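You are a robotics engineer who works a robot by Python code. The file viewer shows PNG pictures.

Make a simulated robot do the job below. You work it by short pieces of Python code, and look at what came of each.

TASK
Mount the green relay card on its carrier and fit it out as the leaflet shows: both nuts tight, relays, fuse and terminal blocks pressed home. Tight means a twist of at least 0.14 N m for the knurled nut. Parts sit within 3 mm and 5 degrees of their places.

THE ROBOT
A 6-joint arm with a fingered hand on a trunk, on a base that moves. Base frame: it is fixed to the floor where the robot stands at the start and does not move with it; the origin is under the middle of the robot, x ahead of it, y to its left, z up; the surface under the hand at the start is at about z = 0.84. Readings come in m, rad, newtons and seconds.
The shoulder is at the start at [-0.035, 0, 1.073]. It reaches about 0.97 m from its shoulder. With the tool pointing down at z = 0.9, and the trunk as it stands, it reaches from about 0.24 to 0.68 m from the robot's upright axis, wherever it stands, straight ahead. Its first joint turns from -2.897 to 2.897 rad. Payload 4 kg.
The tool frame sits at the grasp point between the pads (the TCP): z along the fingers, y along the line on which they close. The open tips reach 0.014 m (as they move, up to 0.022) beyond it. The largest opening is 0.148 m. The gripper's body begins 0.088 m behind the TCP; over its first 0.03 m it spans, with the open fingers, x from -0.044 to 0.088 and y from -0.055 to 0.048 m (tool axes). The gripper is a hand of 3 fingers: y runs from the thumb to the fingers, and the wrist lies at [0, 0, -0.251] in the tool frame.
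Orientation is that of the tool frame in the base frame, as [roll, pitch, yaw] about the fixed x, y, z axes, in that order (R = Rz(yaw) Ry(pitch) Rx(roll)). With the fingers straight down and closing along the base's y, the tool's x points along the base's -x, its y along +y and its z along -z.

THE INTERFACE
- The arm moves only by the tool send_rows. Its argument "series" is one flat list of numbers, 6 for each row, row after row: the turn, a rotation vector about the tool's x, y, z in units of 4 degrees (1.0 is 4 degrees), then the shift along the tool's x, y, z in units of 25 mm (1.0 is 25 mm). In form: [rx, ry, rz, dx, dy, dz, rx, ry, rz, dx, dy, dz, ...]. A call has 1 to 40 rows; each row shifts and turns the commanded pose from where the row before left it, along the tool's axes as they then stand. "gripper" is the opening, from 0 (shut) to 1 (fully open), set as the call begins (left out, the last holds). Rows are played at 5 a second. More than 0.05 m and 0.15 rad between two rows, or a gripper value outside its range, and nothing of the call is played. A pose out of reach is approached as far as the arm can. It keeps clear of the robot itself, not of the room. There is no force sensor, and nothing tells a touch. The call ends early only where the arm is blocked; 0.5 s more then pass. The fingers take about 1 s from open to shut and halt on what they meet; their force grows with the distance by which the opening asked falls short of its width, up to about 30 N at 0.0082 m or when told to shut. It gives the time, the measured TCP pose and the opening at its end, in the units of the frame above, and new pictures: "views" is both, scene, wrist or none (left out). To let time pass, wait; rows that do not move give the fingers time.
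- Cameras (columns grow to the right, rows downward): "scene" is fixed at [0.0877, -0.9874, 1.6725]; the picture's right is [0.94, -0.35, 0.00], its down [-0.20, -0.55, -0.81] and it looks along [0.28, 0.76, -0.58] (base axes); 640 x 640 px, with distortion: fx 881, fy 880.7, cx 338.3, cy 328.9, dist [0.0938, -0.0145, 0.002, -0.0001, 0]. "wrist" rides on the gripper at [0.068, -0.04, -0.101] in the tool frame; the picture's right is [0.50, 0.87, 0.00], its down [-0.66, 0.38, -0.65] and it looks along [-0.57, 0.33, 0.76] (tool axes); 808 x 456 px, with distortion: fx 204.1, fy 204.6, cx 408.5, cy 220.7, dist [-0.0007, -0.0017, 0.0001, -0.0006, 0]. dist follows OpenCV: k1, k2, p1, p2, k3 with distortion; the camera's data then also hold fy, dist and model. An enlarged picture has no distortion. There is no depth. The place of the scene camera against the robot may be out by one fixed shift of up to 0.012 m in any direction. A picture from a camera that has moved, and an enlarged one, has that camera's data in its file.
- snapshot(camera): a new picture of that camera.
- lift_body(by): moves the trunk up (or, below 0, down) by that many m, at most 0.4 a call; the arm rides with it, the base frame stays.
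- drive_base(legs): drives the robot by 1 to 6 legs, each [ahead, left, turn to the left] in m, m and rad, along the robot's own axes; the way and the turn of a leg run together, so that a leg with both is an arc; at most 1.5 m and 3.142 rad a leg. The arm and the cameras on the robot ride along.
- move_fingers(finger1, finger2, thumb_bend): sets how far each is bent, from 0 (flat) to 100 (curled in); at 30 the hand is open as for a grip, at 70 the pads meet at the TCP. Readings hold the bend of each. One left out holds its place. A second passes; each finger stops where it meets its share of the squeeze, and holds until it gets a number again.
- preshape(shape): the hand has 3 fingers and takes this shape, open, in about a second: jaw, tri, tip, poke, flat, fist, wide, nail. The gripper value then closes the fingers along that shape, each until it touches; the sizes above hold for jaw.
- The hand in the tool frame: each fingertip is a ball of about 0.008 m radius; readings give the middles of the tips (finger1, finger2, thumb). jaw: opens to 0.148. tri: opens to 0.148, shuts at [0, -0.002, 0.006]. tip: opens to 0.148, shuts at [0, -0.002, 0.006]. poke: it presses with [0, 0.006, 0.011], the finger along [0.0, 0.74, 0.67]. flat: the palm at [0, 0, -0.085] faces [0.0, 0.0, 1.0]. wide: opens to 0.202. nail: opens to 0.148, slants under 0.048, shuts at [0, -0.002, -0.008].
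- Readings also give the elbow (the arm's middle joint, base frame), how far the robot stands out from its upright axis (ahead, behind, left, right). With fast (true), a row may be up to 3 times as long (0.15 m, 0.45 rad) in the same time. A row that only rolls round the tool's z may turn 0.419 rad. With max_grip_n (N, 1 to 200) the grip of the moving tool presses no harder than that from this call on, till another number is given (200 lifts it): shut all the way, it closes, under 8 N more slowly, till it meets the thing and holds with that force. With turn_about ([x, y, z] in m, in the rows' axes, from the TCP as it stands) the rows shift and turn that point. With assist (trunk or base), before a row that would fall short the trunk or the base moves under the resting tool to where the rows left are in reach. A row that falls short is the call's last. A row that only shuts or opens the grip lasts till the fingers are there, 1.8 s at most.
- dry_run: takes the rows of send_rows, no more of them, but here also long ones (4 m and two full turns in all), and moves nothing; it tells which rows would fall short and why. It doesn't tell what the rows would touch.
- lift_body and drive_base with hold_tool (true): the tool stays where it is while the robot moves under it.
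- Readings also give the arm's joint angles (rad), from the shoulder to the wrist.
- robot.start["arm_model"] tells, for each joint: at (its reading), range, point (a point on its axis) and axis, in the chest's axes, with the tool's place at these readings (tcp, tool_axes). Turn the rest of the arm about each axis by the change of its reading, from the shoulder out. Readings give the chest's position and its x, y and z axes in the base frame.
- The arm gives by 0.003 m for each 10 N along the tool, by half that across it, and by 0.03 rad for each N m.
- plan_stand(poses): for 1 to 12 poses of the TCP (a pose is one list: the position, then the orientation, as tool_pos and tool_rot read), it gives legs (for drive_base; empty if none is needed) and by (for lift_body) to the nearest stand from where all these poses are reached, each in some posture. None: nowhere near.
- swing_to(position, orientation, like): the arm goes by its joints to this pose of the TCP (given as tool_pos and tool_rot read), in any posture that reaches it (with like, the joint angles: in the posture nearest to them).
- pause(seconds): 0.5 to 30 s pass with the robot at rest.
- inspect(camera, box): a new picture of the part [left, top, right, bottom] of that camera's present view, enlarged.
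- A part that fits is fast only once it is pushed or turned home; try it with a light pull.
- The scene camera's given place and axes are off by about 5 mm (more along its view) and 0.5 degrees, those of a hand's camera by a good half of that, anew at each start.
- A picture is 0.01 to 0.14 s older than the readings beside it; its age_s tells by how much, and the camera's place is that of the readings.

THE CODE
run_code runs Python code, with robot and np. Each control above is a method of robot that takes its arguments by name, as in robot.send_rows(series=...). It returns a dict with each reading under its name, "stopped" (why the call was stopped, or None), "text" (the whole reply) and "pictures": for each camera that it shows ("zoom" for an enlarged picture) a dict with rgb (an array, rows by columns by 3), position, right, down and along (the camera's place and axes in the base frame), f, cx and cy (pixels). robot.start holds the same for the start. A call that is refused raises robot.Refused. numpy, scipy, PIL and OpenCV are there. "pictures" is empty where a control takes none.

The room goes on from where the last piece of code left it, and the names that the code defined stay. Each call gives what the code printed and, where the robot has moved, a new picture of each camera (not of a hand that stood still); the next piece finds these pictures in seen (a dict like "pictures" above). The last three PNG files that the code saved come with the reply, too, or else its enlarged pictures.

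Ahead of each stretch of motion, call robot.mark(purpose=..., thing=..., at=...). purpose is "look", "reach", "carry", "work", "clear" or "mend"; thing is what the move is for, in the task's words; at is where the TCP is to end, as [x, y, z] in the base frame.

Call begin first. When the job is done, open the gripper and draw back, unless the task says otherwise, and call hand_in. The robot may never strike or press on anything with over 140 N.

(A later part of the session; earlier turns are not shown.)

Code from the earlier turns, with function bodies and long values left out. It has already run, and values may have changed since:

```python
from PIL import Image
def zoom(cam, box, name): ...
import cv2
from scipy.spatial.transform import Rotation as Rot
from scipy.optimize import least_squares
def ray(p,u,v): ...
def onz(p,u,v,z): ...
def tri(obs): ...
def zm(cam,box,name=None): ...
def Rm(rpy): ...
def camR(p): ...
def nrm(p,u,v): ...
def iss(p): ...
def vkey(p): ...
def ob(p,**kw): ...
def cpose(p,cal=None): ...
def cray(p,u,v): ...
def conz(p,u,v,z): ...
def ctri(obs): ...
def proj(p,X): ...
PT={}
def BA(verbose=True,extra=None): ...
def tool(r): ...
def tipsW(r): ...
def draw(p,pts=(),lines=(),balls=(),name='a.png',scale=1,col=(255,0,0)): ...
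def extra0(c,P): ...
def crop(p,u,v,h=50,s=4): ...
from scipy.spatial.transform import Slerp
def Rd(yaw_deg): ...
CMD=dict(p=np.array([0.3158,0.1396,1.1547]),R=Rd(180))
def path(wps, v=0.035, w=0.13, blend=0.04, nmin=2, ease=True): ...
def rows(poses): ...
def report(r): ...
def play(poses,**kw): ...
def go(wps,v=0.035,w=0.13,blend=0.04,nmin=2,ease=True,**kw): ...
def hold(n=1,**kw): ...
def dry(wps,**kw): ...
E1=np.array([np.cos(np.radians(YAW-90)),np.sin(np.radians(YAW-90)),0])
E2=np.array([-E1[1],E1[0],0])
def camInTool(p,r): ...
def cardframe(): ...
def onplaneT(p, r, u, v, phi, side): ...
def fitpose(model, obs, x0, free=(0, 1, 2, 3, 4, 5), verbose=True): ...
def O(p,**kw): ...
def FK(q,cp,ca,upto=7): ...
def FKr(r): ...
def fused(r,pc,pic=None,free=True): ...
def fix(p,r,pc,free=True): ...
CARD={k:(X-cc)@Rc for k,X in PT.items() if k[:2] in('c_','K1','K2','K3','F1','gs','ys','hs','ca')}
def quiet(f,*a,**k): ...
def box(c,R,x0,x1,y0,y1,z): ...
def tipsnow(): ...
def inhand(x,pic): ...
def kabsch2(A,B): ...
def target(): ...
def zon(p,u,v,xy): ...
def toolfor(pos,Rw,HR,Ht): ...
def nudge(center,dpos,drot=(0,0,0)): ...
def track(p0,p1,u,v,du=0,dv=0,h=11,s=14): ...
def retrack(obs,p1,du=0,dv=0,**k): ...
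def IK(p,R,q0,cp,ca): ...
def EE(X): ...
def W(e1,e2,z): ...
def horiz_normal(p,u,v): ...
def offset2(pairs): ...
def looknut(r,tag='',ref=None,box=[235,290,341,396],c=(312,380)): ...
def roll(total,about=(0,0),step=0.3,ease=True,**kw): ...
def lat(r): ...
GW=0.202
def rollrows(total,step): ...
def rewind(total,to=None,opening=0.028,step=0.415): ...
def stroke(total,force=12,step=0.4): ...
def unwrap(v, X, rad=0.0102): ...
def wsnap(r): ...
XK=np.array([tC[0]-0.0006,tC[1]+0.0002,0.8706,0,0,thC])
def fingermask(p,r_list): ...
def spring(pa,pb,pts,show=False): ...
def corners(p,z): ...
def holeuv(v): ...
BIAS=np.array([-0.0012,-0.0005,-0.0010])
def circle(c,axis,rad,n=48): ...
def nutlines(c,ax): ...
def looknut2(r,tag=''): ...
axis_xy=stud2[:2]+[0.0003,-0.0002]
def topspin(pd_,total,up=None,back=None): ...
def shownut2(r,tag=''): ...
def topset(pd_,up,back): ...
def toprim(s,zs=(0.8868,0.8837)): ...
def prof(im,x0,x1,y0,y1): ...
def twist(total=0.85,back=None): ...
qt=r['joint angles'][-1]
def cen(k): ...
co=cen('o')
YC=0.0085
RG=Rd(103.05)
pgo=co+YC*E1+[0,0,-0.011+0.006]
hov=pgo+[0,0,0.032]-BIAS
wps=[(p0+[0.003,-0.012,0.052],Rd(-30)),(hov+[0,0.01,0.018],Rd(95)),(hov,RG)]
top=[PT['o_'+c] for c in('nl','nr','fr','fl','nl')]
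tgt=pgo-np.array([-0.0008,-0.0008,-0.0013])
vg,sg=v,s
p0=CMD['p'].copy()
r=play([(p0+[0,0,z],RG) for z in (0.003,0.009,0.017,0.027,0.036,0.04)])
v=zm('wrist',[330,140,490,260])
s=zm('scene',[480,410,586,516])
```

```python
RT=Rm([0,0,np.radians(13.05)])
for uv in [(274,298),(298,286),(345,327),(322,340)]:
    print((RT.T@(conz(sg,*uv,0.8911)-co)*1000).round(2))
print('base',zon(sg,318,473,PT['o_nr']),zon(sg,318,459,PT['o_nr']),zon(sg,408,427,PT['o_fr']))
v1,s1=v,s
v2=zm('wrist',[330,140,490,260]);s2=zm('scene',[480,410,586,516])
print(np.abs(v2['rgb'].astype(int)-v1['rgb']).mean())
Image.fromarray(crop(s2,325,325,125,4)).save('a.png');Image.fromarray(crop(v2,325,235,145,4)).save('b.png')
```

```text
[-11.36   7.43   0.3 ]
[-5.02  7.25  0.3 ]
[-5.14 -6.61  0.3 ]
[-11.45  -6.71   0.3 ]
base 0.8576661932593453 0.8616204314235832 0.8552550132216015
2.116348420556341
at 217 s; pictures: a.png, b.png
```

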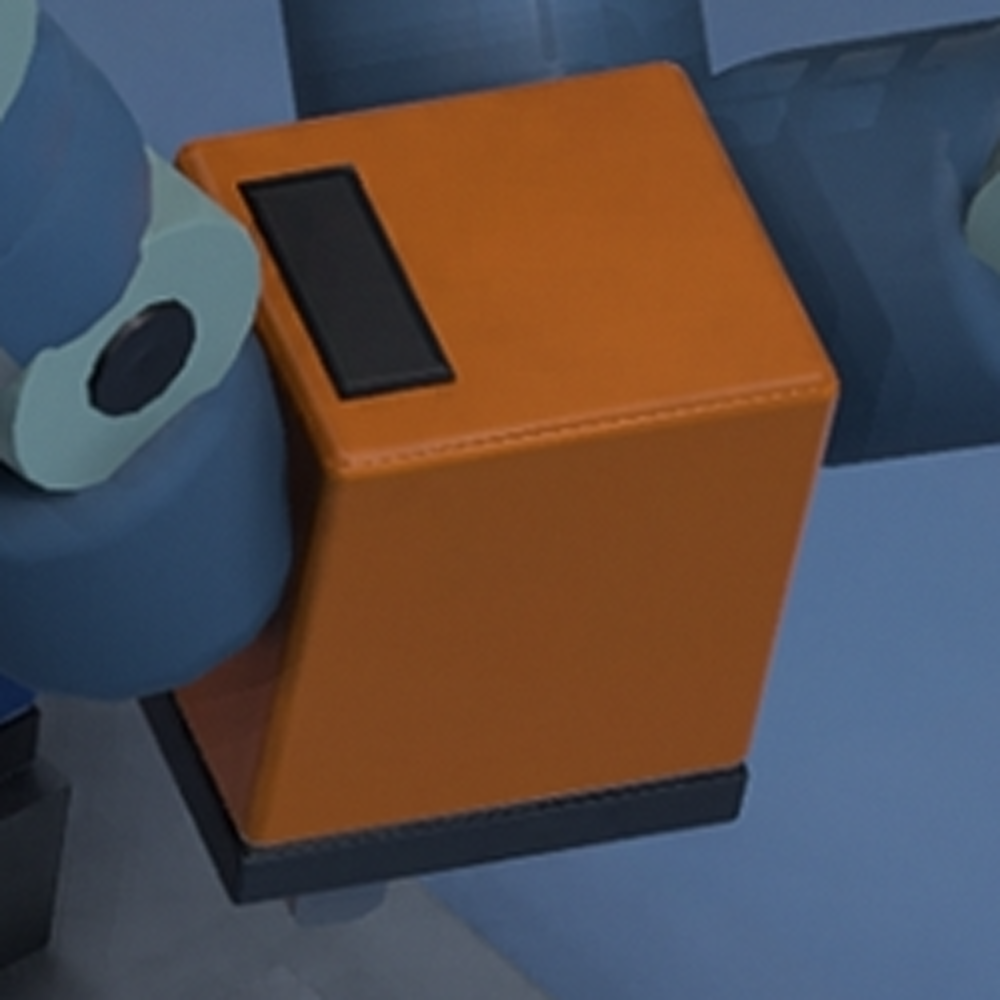

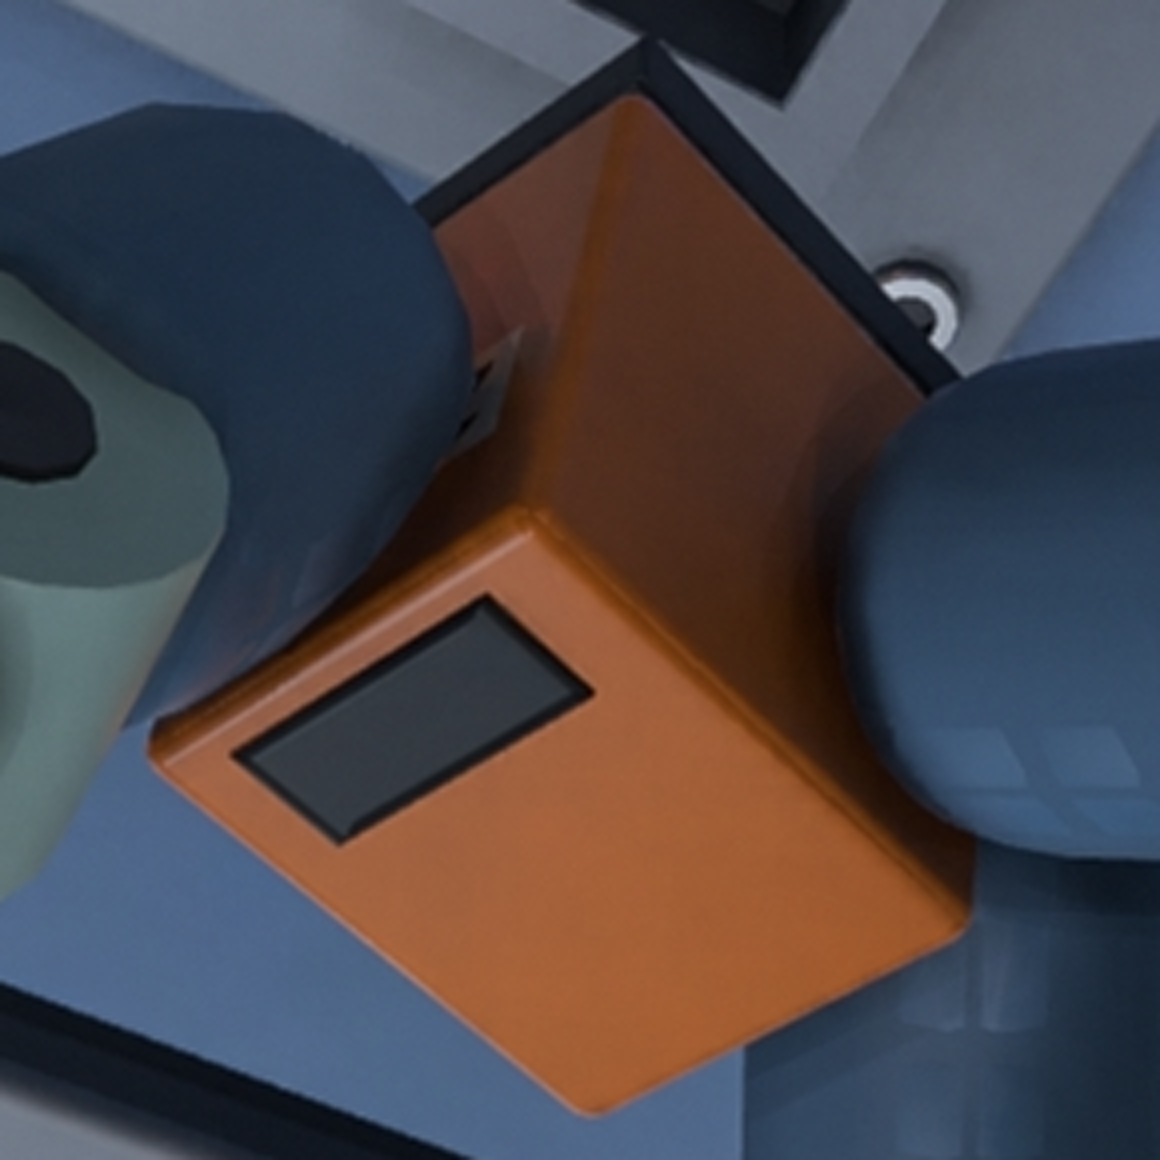

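```python
def cp(c,h,s):
    return lambda X,Y:(c[0]-h+(X+0.5)/s-0.5,c[1]-h+(Y+0.5)/s-0.5)
fs=cp((325,325),125,4);fw=cp((325,235),145,4)
fix(v2,r,CMD['p'],free=True)
def relay(L=27,Wd=21.5,H=31,hb=3,w0=-11.4,w1=-5.1,wy=7):
    M={}
    for k,(a,b) in dict(nl=(-1,1),nr=(-1,-1),fr=(1,-1),fl=(1,1)).items():
        M[k]=np.array([a*L/2,b*Wd/2,0]);M['b'+k]=np.array([a*L/2,b*Wd/2,-H]);M['m'+k]=np.array([a*L/2,b*Wd/2,-H+hb])
        M['w'+k]=np.array([w0 if a<0 else w1,b*wy,0.2])
    return {k:v/1000 for k,v in M.items()}
obsR=O(s2,wnl=fs(238,184),wfl=fs(357,166),wfr=fs(456,381),wnr=fs(341,398),nl=fs(172,148),fl=fs(680,58),fr=fs(843,385),nr=fs(335,475),bnr=fs(238,905),bfr=fs(740,820),mnr=fs(243,850),mfr=fs(748,765))\
 +O(v2,wnl=fw(487,593),wfl=fw(596,692),wfr=fw(341,846),wnr=fw(231,754),nl=fw(528,508),nr=fw(140,755),fr=fw(592,1122),fl=fw(980,922),bnl=fw(648,33),mnl=fw(640,78))
def res(y):
    M=relay(*y[6:13]);R=Rm(y[3:6]);o=[]
    for p,k,u,v in obsR:
        X=y[:3]+R@M[k]+(y[13:16]/1000 if p is v2 else 0)
        o+=list(proj(p,X)[0]-(u,v))
    return np.r_[o,y[13:16]/1.0]
y0=np.r_[co+[0,0,0.04],0,0,np.radians(-7),27,21.5,31,3,-11.4,-5.1,7,0,0,0]
sol=least_squares(res,y0,x_scale=np.r_[[1e-3]*3,[1e-2]*3,[1]*10]);y=sol.x
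print(y[:3],np.degrees(y[3:6]),y[6:].round(2),np.sqrt(np.mean(sol.fun**2)));print(sol.fun.round(1))
HRr,Htr=inhand(y[:6],v2);print(Htr*1000)
```

```text
[ 0.5679 -0.3331  0.9312] [ 6.3096 -0.2639 -8.0685] [ 26.58  21.57  33.63   4.06 -11.39  -5.35   7.02   0.7    0.54   1.06] 0.821963143929681
[ 0.3  0.9 -0.7  0.5  0.9  0.6  0.6  1.3  0.7 -2.2 -0.3 -0.9  0.5 -0.3 -0.2 -1.  -1.   0.  -1.3 -0.5  0.7  0.9 -0.1  0.4  0.2 -0.9  0.5 -0.6  1.
 -1.1  0.9 -0.8 -0.5 -0.6 -0.8  0.9 -0.1  0.5 -0.7  1.7  0.2  0.2 -0.9  0.9  0.7  0.5  1.1]
[-7.6736 -9.8583 -5.1181]
at 217 s; pictures: none, as the robot has not moved
```

```python
REL=relay(26.6,21.55,33.6,4,-11.39,-5.35,7.02)
for uv in [(205,501),(268,467),(321,512),(258,549),(167,497),(268,442),(357,519),(254,576)]:
    print((RT.T@(conz(s2,*uv,0.8572)-co)*1000).round(2))
# blade, assumed in the plane y=-6.15
x=y[:6];Rr=Rm(x[3:])
for XY in [(298,927),(380,913),(290,900)]:
    o,d=cray(s2,*fs(*XY));o=Rr.T@(o-x[:3]);d=Rr.T@d
    t=(-0.00615-0.0004-o[1])/d[1];print('blade',((o+t*d)*1000).round(2))
sc=zm('scene',[300,315,406,421]);Image.fromarray(cv2.resize(sc['rgb'],None,fx=2,fy=2,interpolation=cv2.INTER_CUBIC)).save('a.png')
RK=Rm(XK[3:])
draw(sc,pts=[XK[:3]+RK@CARD[k] for k in CARD if k[0] in 'KF'],lines=[box(XK[:3],RK,15.5,44.5,yy-14.5,yy+14.5,14.5) for yy in (49.5,5.5,-38.5)],name='b.png',scale=2)
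```

```text
[ -8.93   7.57 -33.6 ]
[  8.48   7.46 -33.6 ]
[  8.71  -8.05 -33.6 ]
[ -9.11  -8.45 -33.6 ]
[-14.65  12.79 -33.6 ]
[ 13.44  12.78 -33.6 ]
[ 13.46 -13.62 -33.6 ]
[-14.89 -13.5  -33.6 ]
blade [ -6.91  -6.55 -42.26]
blade [ -2.53  -6.55 -42.28]
blade [ -7.71  -6.55 -39.89]
at 217 s; pictures: a.png, b.png
```

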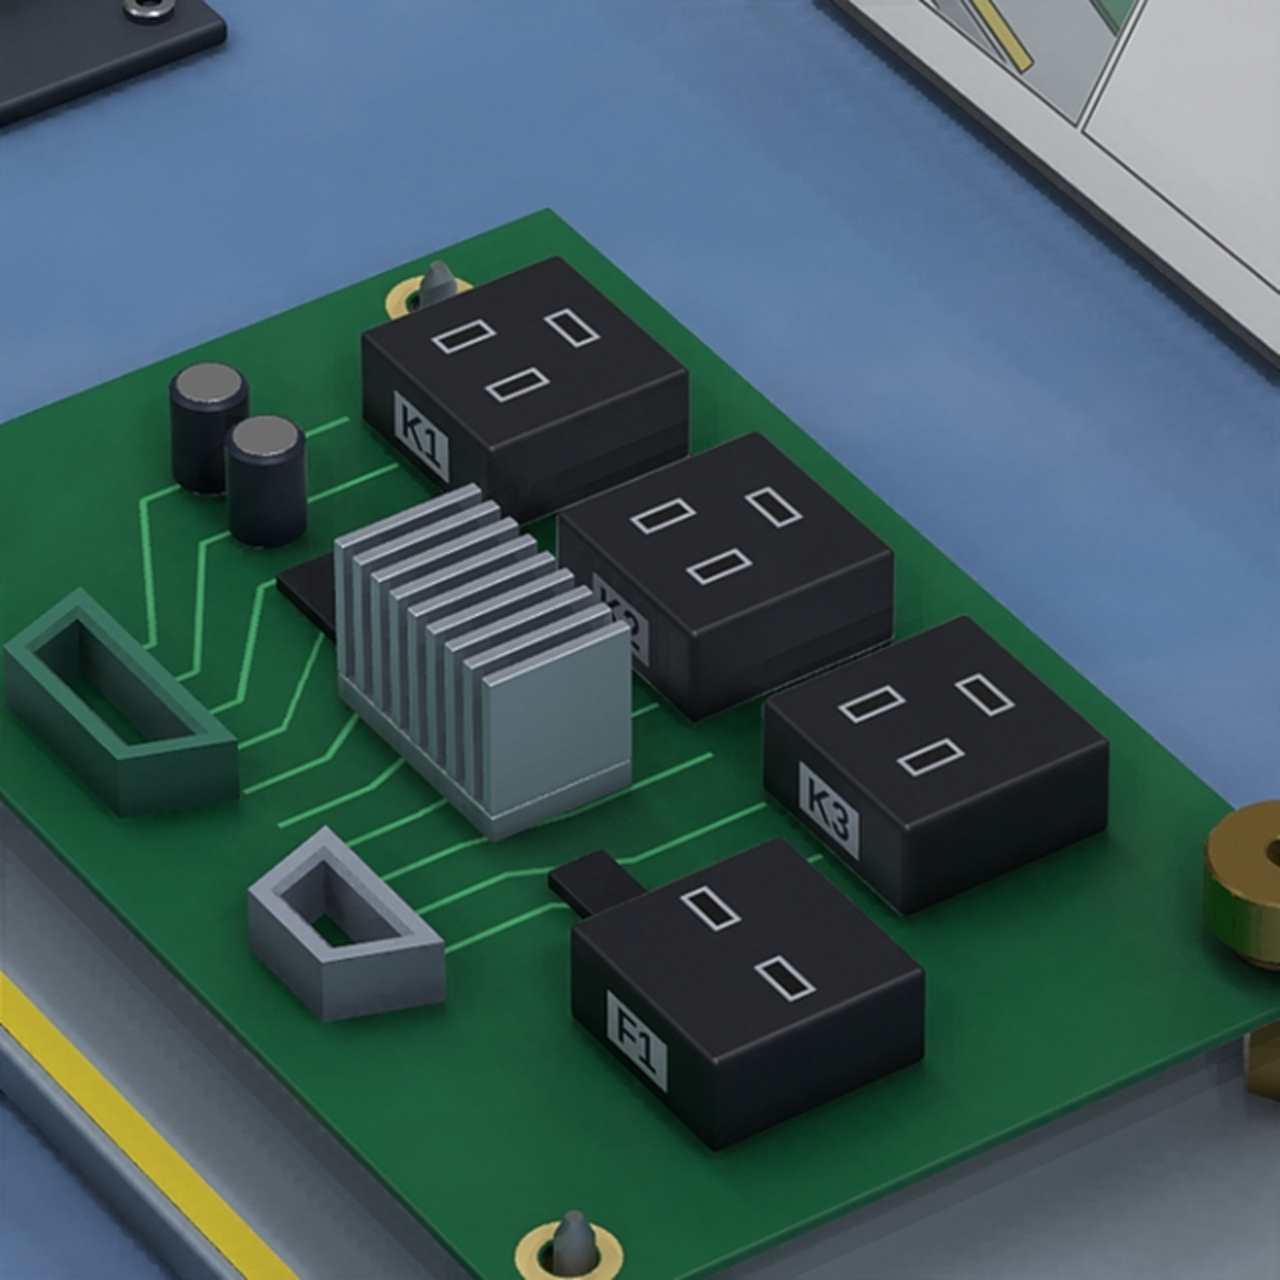

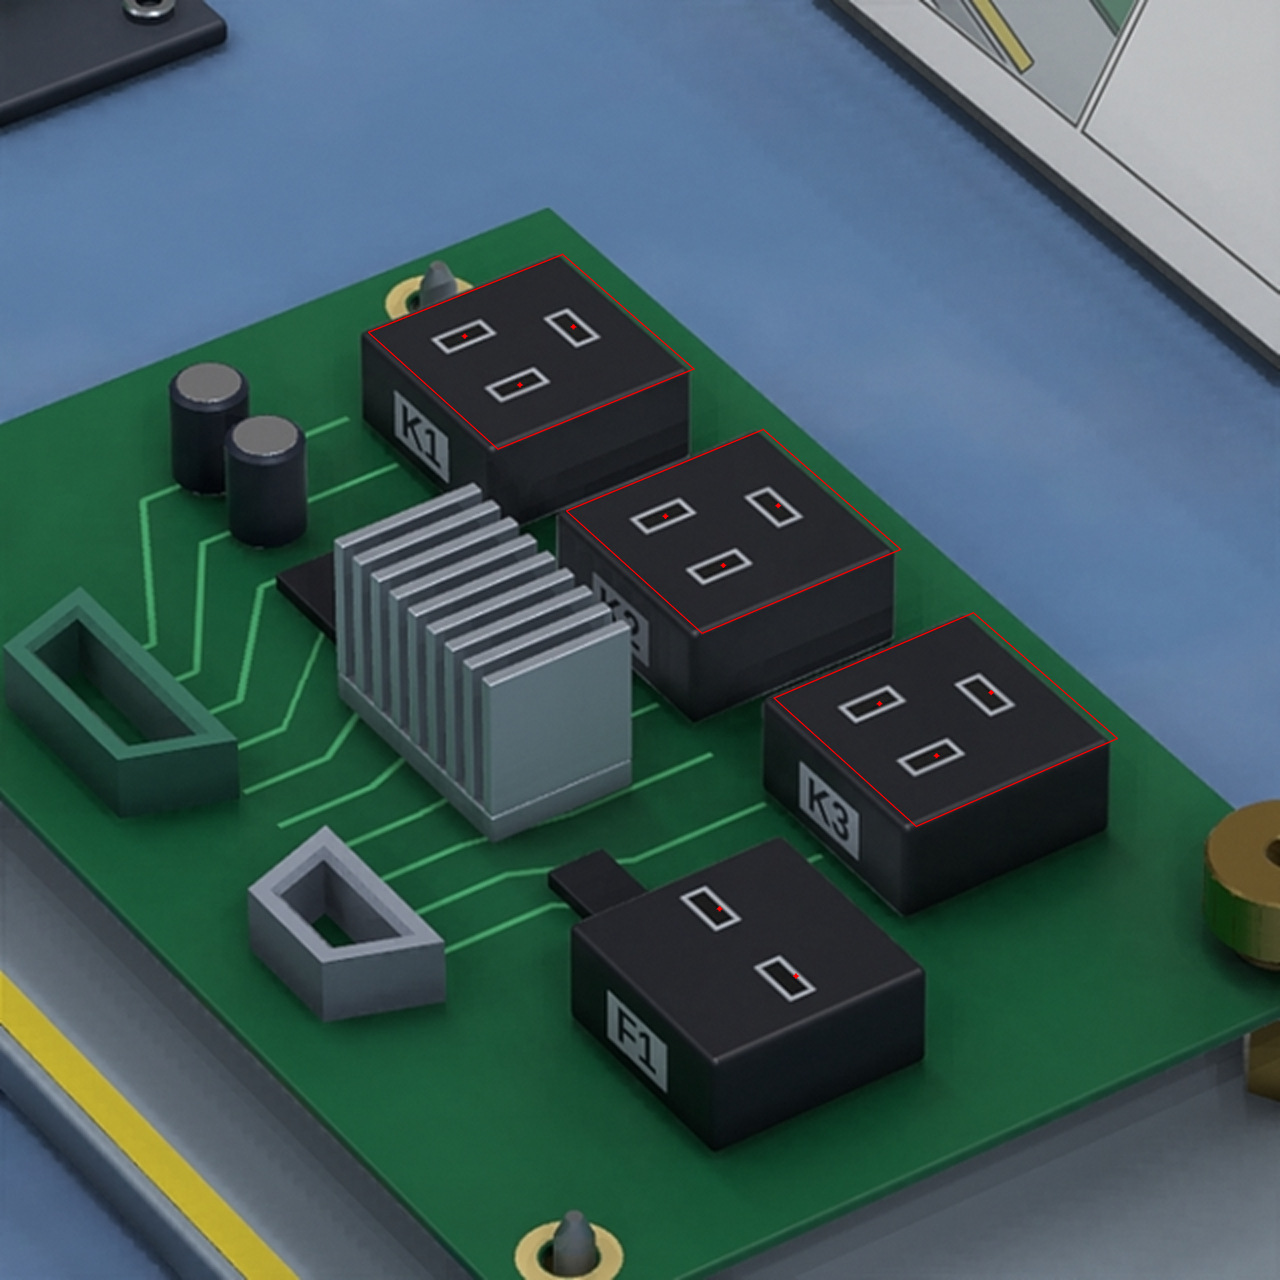

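```python
h2=lambda X,Y:((X+0.5)/2-0.5,(Y+0.5)/2-0.5)
obsC=O(sc,K1a=h2(463.5,336),K1b=h2(517.5,385),K1c=h2(571.5,328),K2a=h2(663,516),K2b=h2(719,566.5),K2c=h2(773,507),K3a=h2(871.5,704),K3b=h2(930.5,756.5),K3c=h2(985,694.5),F1a=h2(711,908.5),F1b=h2(785,978))
XK=fitpose(CARD,obsC,XK,free=(0,1,5));RK=Rm(XK[3:])
def slotc(k):
    P=[conz(sc,u,v,XK[2]+0.0145) for _,kk,u,v in obsC if kk[:2]==k]
    return (np.mean(P,0)+RK@[0.001,0,0]) if k[0]=='K' else np.mean(P,0)
SK={k:slotc(k) for k in('K1','K2','K3','F1')}
for k in SK: print(k,SK[k],(RK.T@(SK[k]-XK[:3])*1000).round(2))
HRr,Htr=inhand(y[:6],v2)
pt,Rt=toolfor(SK['K1']+[0,0,0.0423+0.006],RK,HRr,Htr)
print(pt,np.degrees(Rot.from_matrix(Rt).as_euler('xyz')))
robot.mark(purpose='carry',thing='orange relay',at=list(pt-[0,0,0.0147]))
pt=pt-BIAS
mid=Slerp([0,1],Rot.from_matrix([CMD['R'],Rt]))
wps=[(CMD['p']+[-0.003,0.006,0.03],mid(0.1).as_matrix()),(pt+[0,0,0.028]-0.01*E2,Rt),(pt,Rt)]
r=go(wps,v=0.03,w=0.1);print(np.array(r['fingertips'])*1000)
BK=[305,295,411,401]
v=zm('wrist',[330,130,490,250]);fix(v,r,CMD['p'],free=True);s=zm('scene',BK)
def relines(x,M=None,blades=True):
    M=M or REL;R=Rm(x[3:]);f=lambda ks:[x[:3]+R@M[k] for k in ks]
    L=[f(['nl','nr','fr','fl','nl']),f(['bnl','bnr','bfr','bfl','bnl']),f(['wnl','wnr','wfr','wfl','wnl'])]
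    return L
def pred(pic,HR,Ht):
    R,o=pic['tool'];return np.r_[o+R@Ht,Rot.from_matrix(R@HR).as_euler('xyz')]
xp=pred(v,HRr,Htr)
draw(v,lines=relines(xp),pts=[XK[:3]+RK@CARD[k] for k in CARD if k[0] in 'KF'],name='a.png',scale=2);draw(s,lines=relines(xp),name='b.png',scale=2)
```

```text
pos [ 0.437  -0.0434  0.8706] deg [ 0.    0.   12.72] rms 0.43 max 0.8
K1 [0.4551 0.0124 0.8851] [29.93 50.41 14.5 ]
K2 [ 0.4649 -0.0305  0.8851] [30.06  6.39 14.5 ]
K3 [ 0.4748 -0.0734  0.8851] [ 30.25 -37.6   14.5 ]
F1 [ 0.4387 -0.1043  0.8851] [-11.74 -59.84  14.5 ]
[0.4591 0.0236 0.9272] [-177.6315    5.5643  123.8475]
t 220.7 stopped None pos [0.4598 0.0262 0.9257] err mm [-0.5  2.1 -2.5] rot err mrad [-1.2 -1.7 -6.5] grip 0.0287 bend [72.0, 70.0, 59.0]
  tips r [ 7.2 10.9 27.3] z [2.2 2.7 3.8] q [-0.374, 0.159, 0.0, 2.128, -0.232, 0.752, 0.194]
[[  6.9   1.9   2.2]
 [ -7.    8.4   2.7]
 [ -0.2 -27.3   3.8]]
at 221 s; pictures: scene, wrist, a.png, b.png
```

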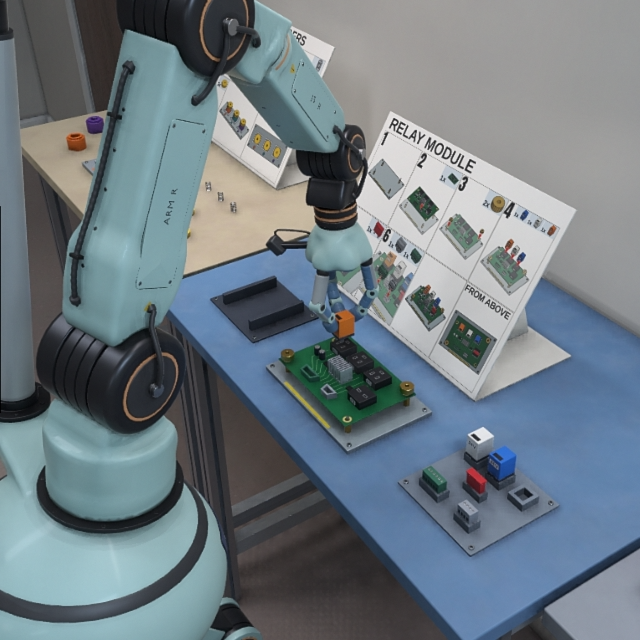

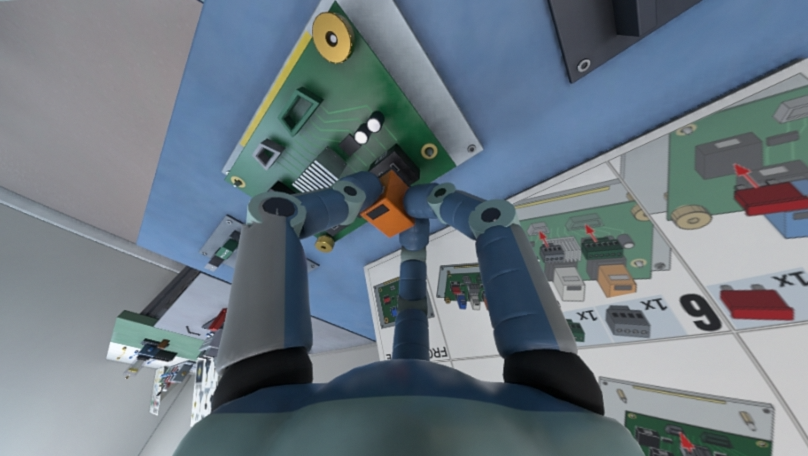

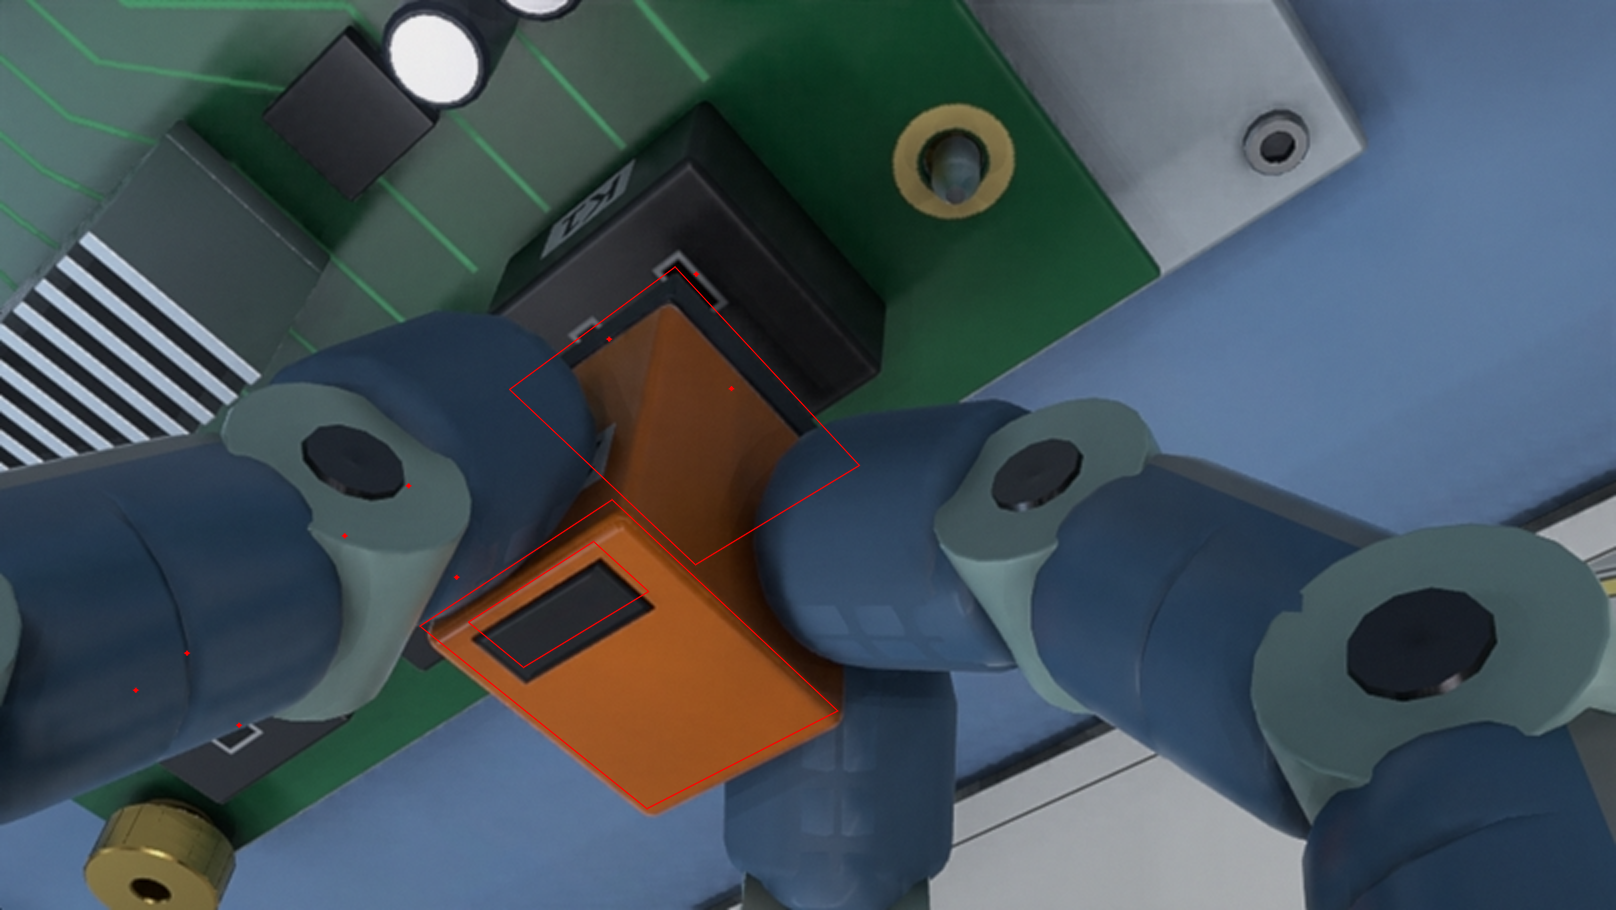

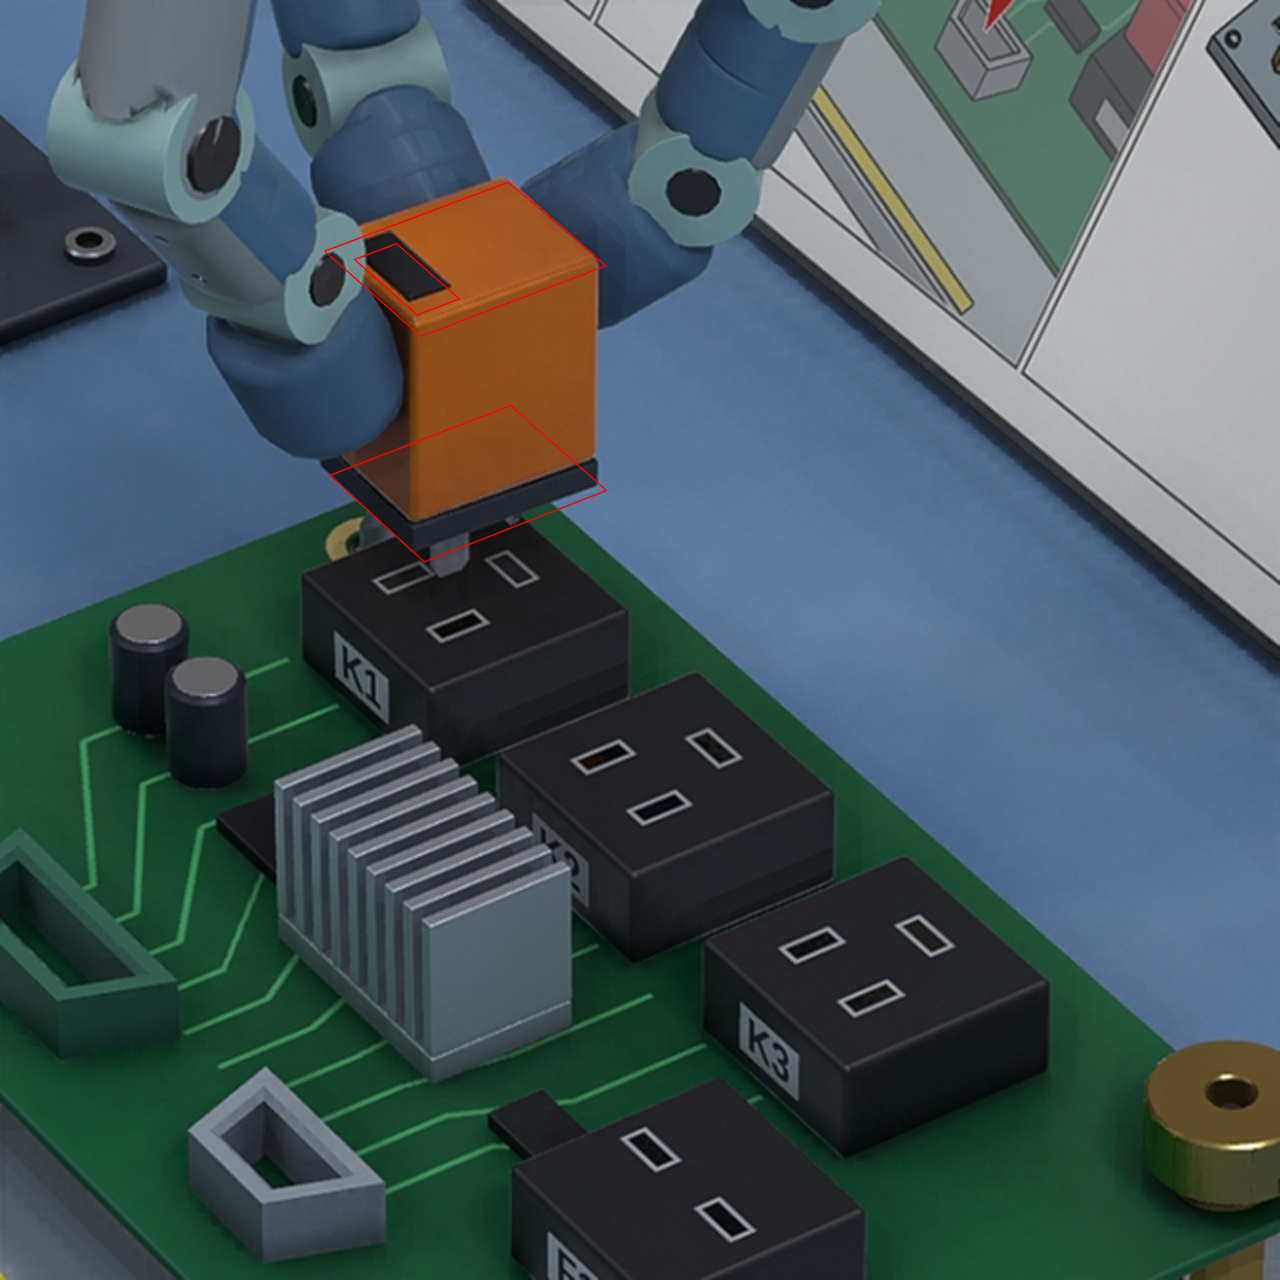

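```python
for uv in [(362,334),(556,255),(690,374),(493,451)]:
    print((RK.T@(conz(sc,*h2(*uv),XK[2]+0.0145)-SK['K1'])*1000).round(2))
def KW(x,y_,z): return XK[:3]+RK@np.array([x,y_,z])/1000
def regcam(p,pts,sp=0.001,sr=0.004):
    # pts: list of (X,u,v); refine the camera pose in place
    R0,o0=cpose(p)
    def setp(d):
        C=Rot.from_rotvec(d[3:]).as_matrix()@R0;p['position']=o0+d[:3];p['right'],p['down'],p['along']=C.T
    def res(d):
        setp(d);return np.r_[np.concatenate([proj(p,X)[0]-(u,v) for X,u,v in pts]),d[:3]/sp,d[3:]/sr]
    s_=least_squares(res,np.zeros(6),x_scale=1e-3,loss='soft_l1',f_scale=1.5);f=res(s_.x)
    print('cam shift mm',(s_.x[:3]*1000).round(2),'mrad',(s_.x[3:]*1000).round(1),'res',f[:-6].round(1))
    return s_.x
k1=SK['K1']
pts=[(k1+RK@[-0.0146,0.0146,0],*h2(688,166)),(k1+RK@[0.0146,0.0146,0],*h2(881,373)),(k1+RK@[-0.005,0.00615,0],*h2(690,286)),
 (PT['s_fl'],*h2(1277,144)),(XK[:3]+RK@CARD['cap2'],*h2(433,58)),(XK[:3]+RK@CARD['c_fl'],*h2(1160,274)),(np.r_[axis_xy,0.8837],*h2(150,888)),(XK[:3]+RK@CARD['c_hfl'],*h2(953,161))]
regcam(v,pts)
Image.fromarray(crop(s,232,200,125,4)).save('a.png');Image.fromarray(crop(v,325,265,145,4)).save('b.png')
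```

```text
[-15.21  13.46   0.  ]
[13.86 13.89  0.  ]
[ 13.86 -16.07   0.  ]
[-14.85 -15.67   0.  ]
cam shift mm [-1.42  0.52 -1.37] mrad [-2.9  0.4  1.3] res [-0.6 -0.9 -1.2  2.2  0.   0.1 -1.1  0.1  1.2 -0.9 -0.1 -0.5  0.5  1.   1.5 -0.1]
at 221 s; pictures: a.png, b.png
```

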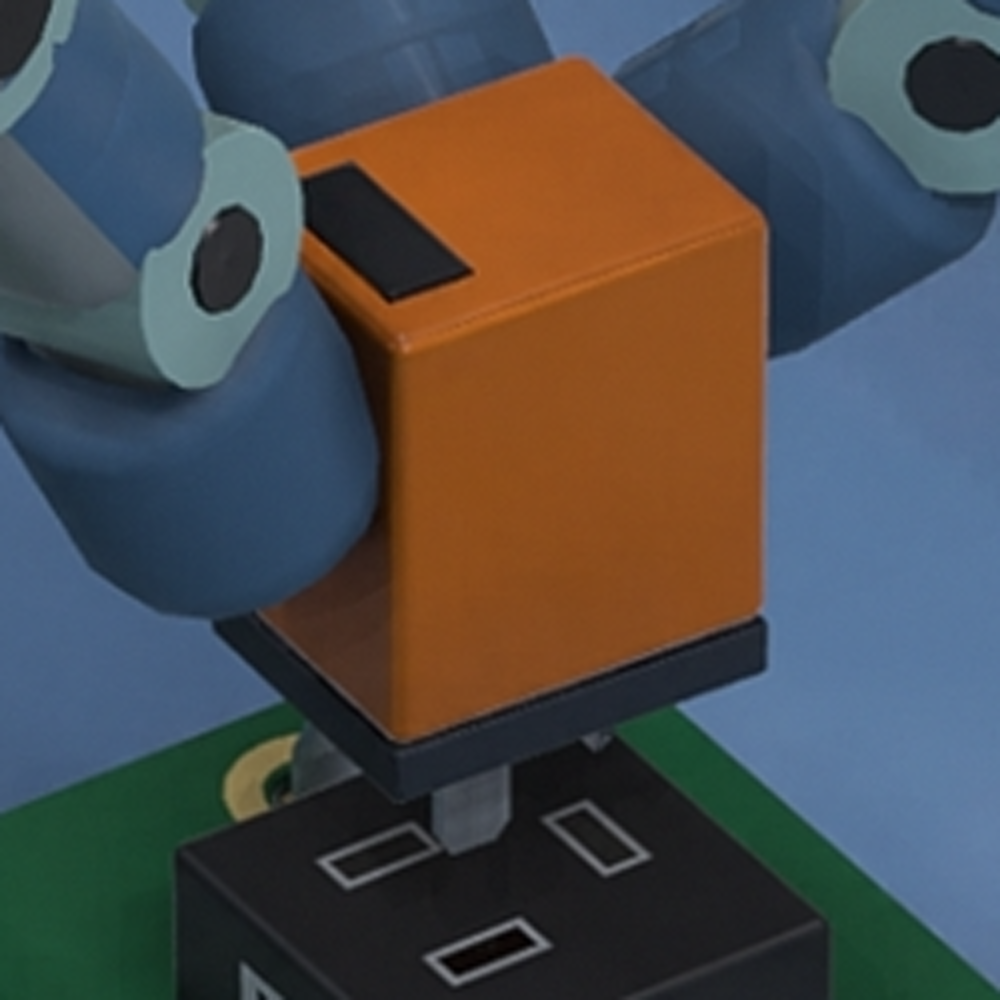

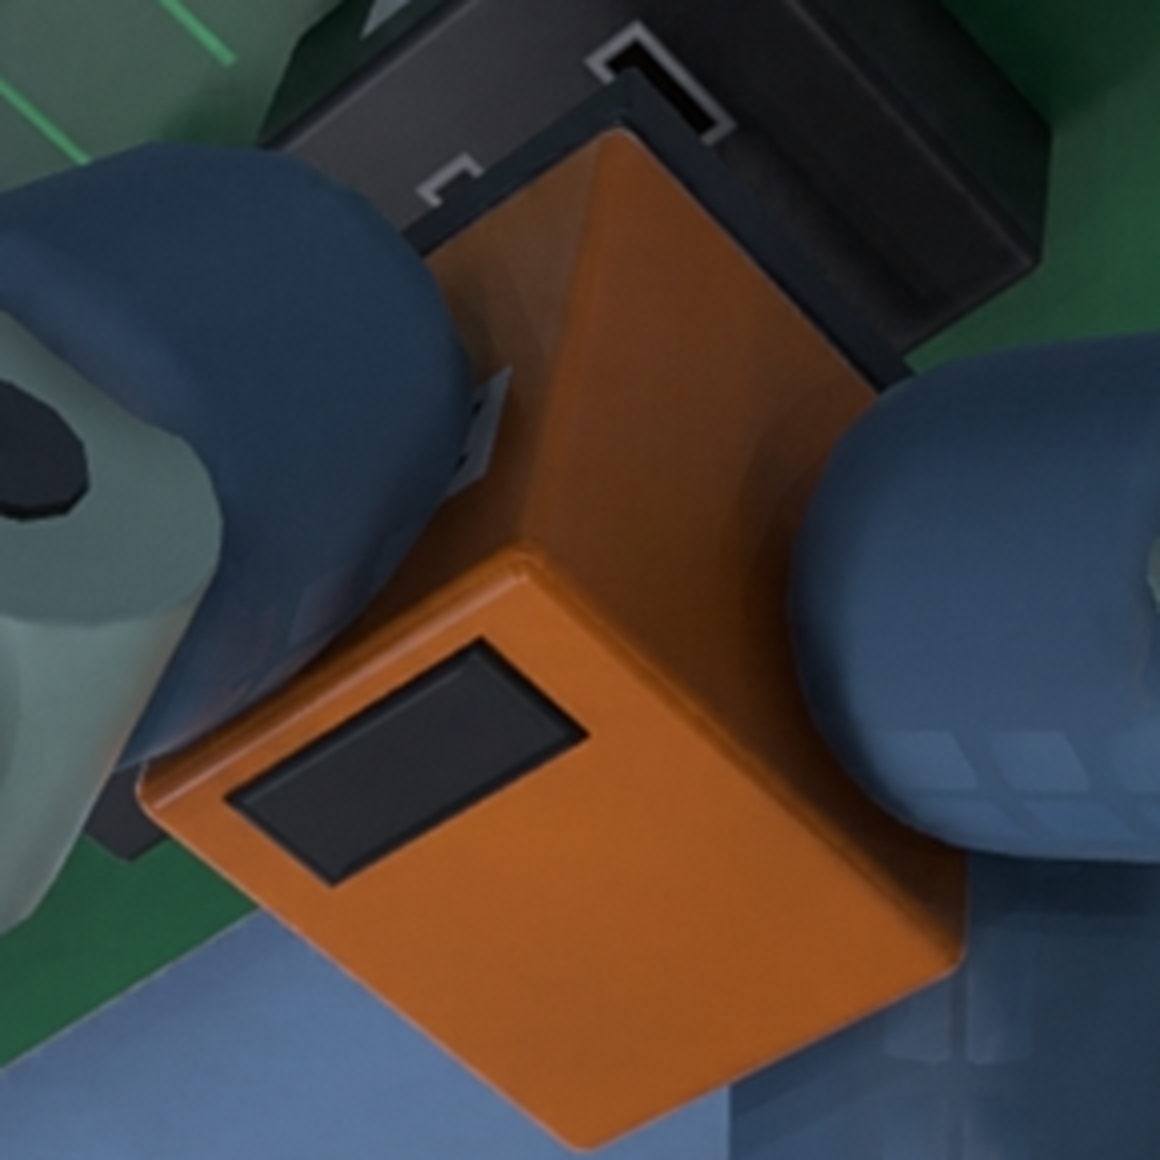

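```python
fix(v,r,CMD['p'],free=True)
pts[0]=(k1+RK@[-0.0146,0.0146,-0.0008],*h2(688,166));pts[1]=(k1+RK@[0.0146,0.0146,-0.0008],*h2(881,373))
regcam(v,pts)
REL['tb']=np.array([-0.005,-0.00615,-0.0423])
fs=cp((232,200),125,4);fw=cp((325,265),145,4)
ob_=O(s,wfl=fs(354,161),wfr=fs(473,273),wnr=fs(393,302),fl=fs(582,52),fr=fs(770,220),nr=fs(402,350),bnr=fs(400,803),bfr=fs(767,668),mnr=fs(400,747),mfr=fs(767,617),bnl=fs(215,630))\
 +O(v,wnl=fw(481,635),wfl=fw(590,734),wfr=fw(332,888),wnr=fw(222,798),nl=fw(522,550),nr=fw(130,797),fr=fw(582,1160),fl=fw(970,962),bnl=fw(630,66),mnl=fw(624,112))
x=fitpose(REL,ob_,xp)
def rel2(x,target,ztip=-0.0423):
    R=Rm(x[3:]);tip=x[:3]+R@[0,0,ztip]
    print('tip off (card axes) mm',(RK.T@(tip-target)*1000).round(2),'top off',(RK.T@(x[:3]-target)*1000).round(2),'rot deg',np.degrees(Rot.from_matrix(RK.T@R).as_rotvec()).round(2))
    return tip,R
tip,Rx=rel2(x,k1)
o,d=cray(s,*fs(472,847));o=Rx.T@(o-x[:3]);d=Rx.T@d;t=(-0.00615-0.0004-o[1])/d[1];print('blade b',((o+t*d)*1000).round(2))
print(proj(s,x[:3]+Rx@REL['tb']),fs(472,847))
```

```text
cam shift mm [-1.47  0.62 -1.58] mrad [-3.4 -0.2  1.1] res [-0.2 -2.5 -1.1  0.4 -0.1  0.5 -1.   0.3  0.9 -0.5 -0.1 -0.3  0.5  1.2  1.5  0.1]
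pos [0.4559 0.0156 0.9339] deg [-0.42  0.85 11.72] rms 0.76 max 1.7
tip off (card axes) mm [0.89 2.7  6.48] top off [ 1.52  2.99 48.78] rot deg [-0.41  0.85 -0.99]
blade b [ -5.34  -6.55 -42.4 ]
[[224.9339 284.8187]] (224.625, 286.375)
at 221 s; pictures: none, as the robot has not moved
```

```python
def align(x,target,h,ztip=-0.0423,gain=1.0,Rw=None,extra=(0,0,0)):
    Rw=RK if Rw is None else Rw
    R=Rm(x[3:]);tip=x[:3]+R@[0,0,ztip]
    return nudge(tip,(target+[0,0,h]-tip)*[gain,gain,1]+RK@np.array(extra),Rot.from_matrix(Rw@R.T).as_rotvec()*gain)
pn,Rn=align(x,k1,0.0015,extra=(0.00015,0,0))
x_prev,cmd_prev=x.copy(),(CMD['p'].copy(),CMD['R'].copy())
r=go([(pn,Rn)],v=0.004,nmin=3)
v_old,s_old=v,s
v=zm('wrist',[330,130,490,250]);fix(v,r,CMD['p'],free=True);s=zm('scene',BK)
def ideal(target,h,ztip=-0.0423): return np.r_[target+[0,0,h-ztip],XK[3:]]
xi=ideal(k1,0.0015)
Image.fromarray(crop(s,232,215,125,4)).save('a.png');Image.fromarray(v['rgb']).resize((1616,912),Image.BICUBIC).save('b.png')
```

```text
t 221.8 stopped None pos [0.458  0.021  0.9224] err mm [-1.6 -0.  -0.9] rot err mrad [-3.5 -0.3 -5.5] grip 0.0285 bend [72.0, 70.0, 59.0]
  tips r [ 7.4 10.9 27.3] z [3.8 2.7 3.8] q [-0.365, 0.154, 0.0, 2.154, -0.243, 0.717, 0.18]
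at 222 s; pictures: scene, wrist, a.png, b.png
```

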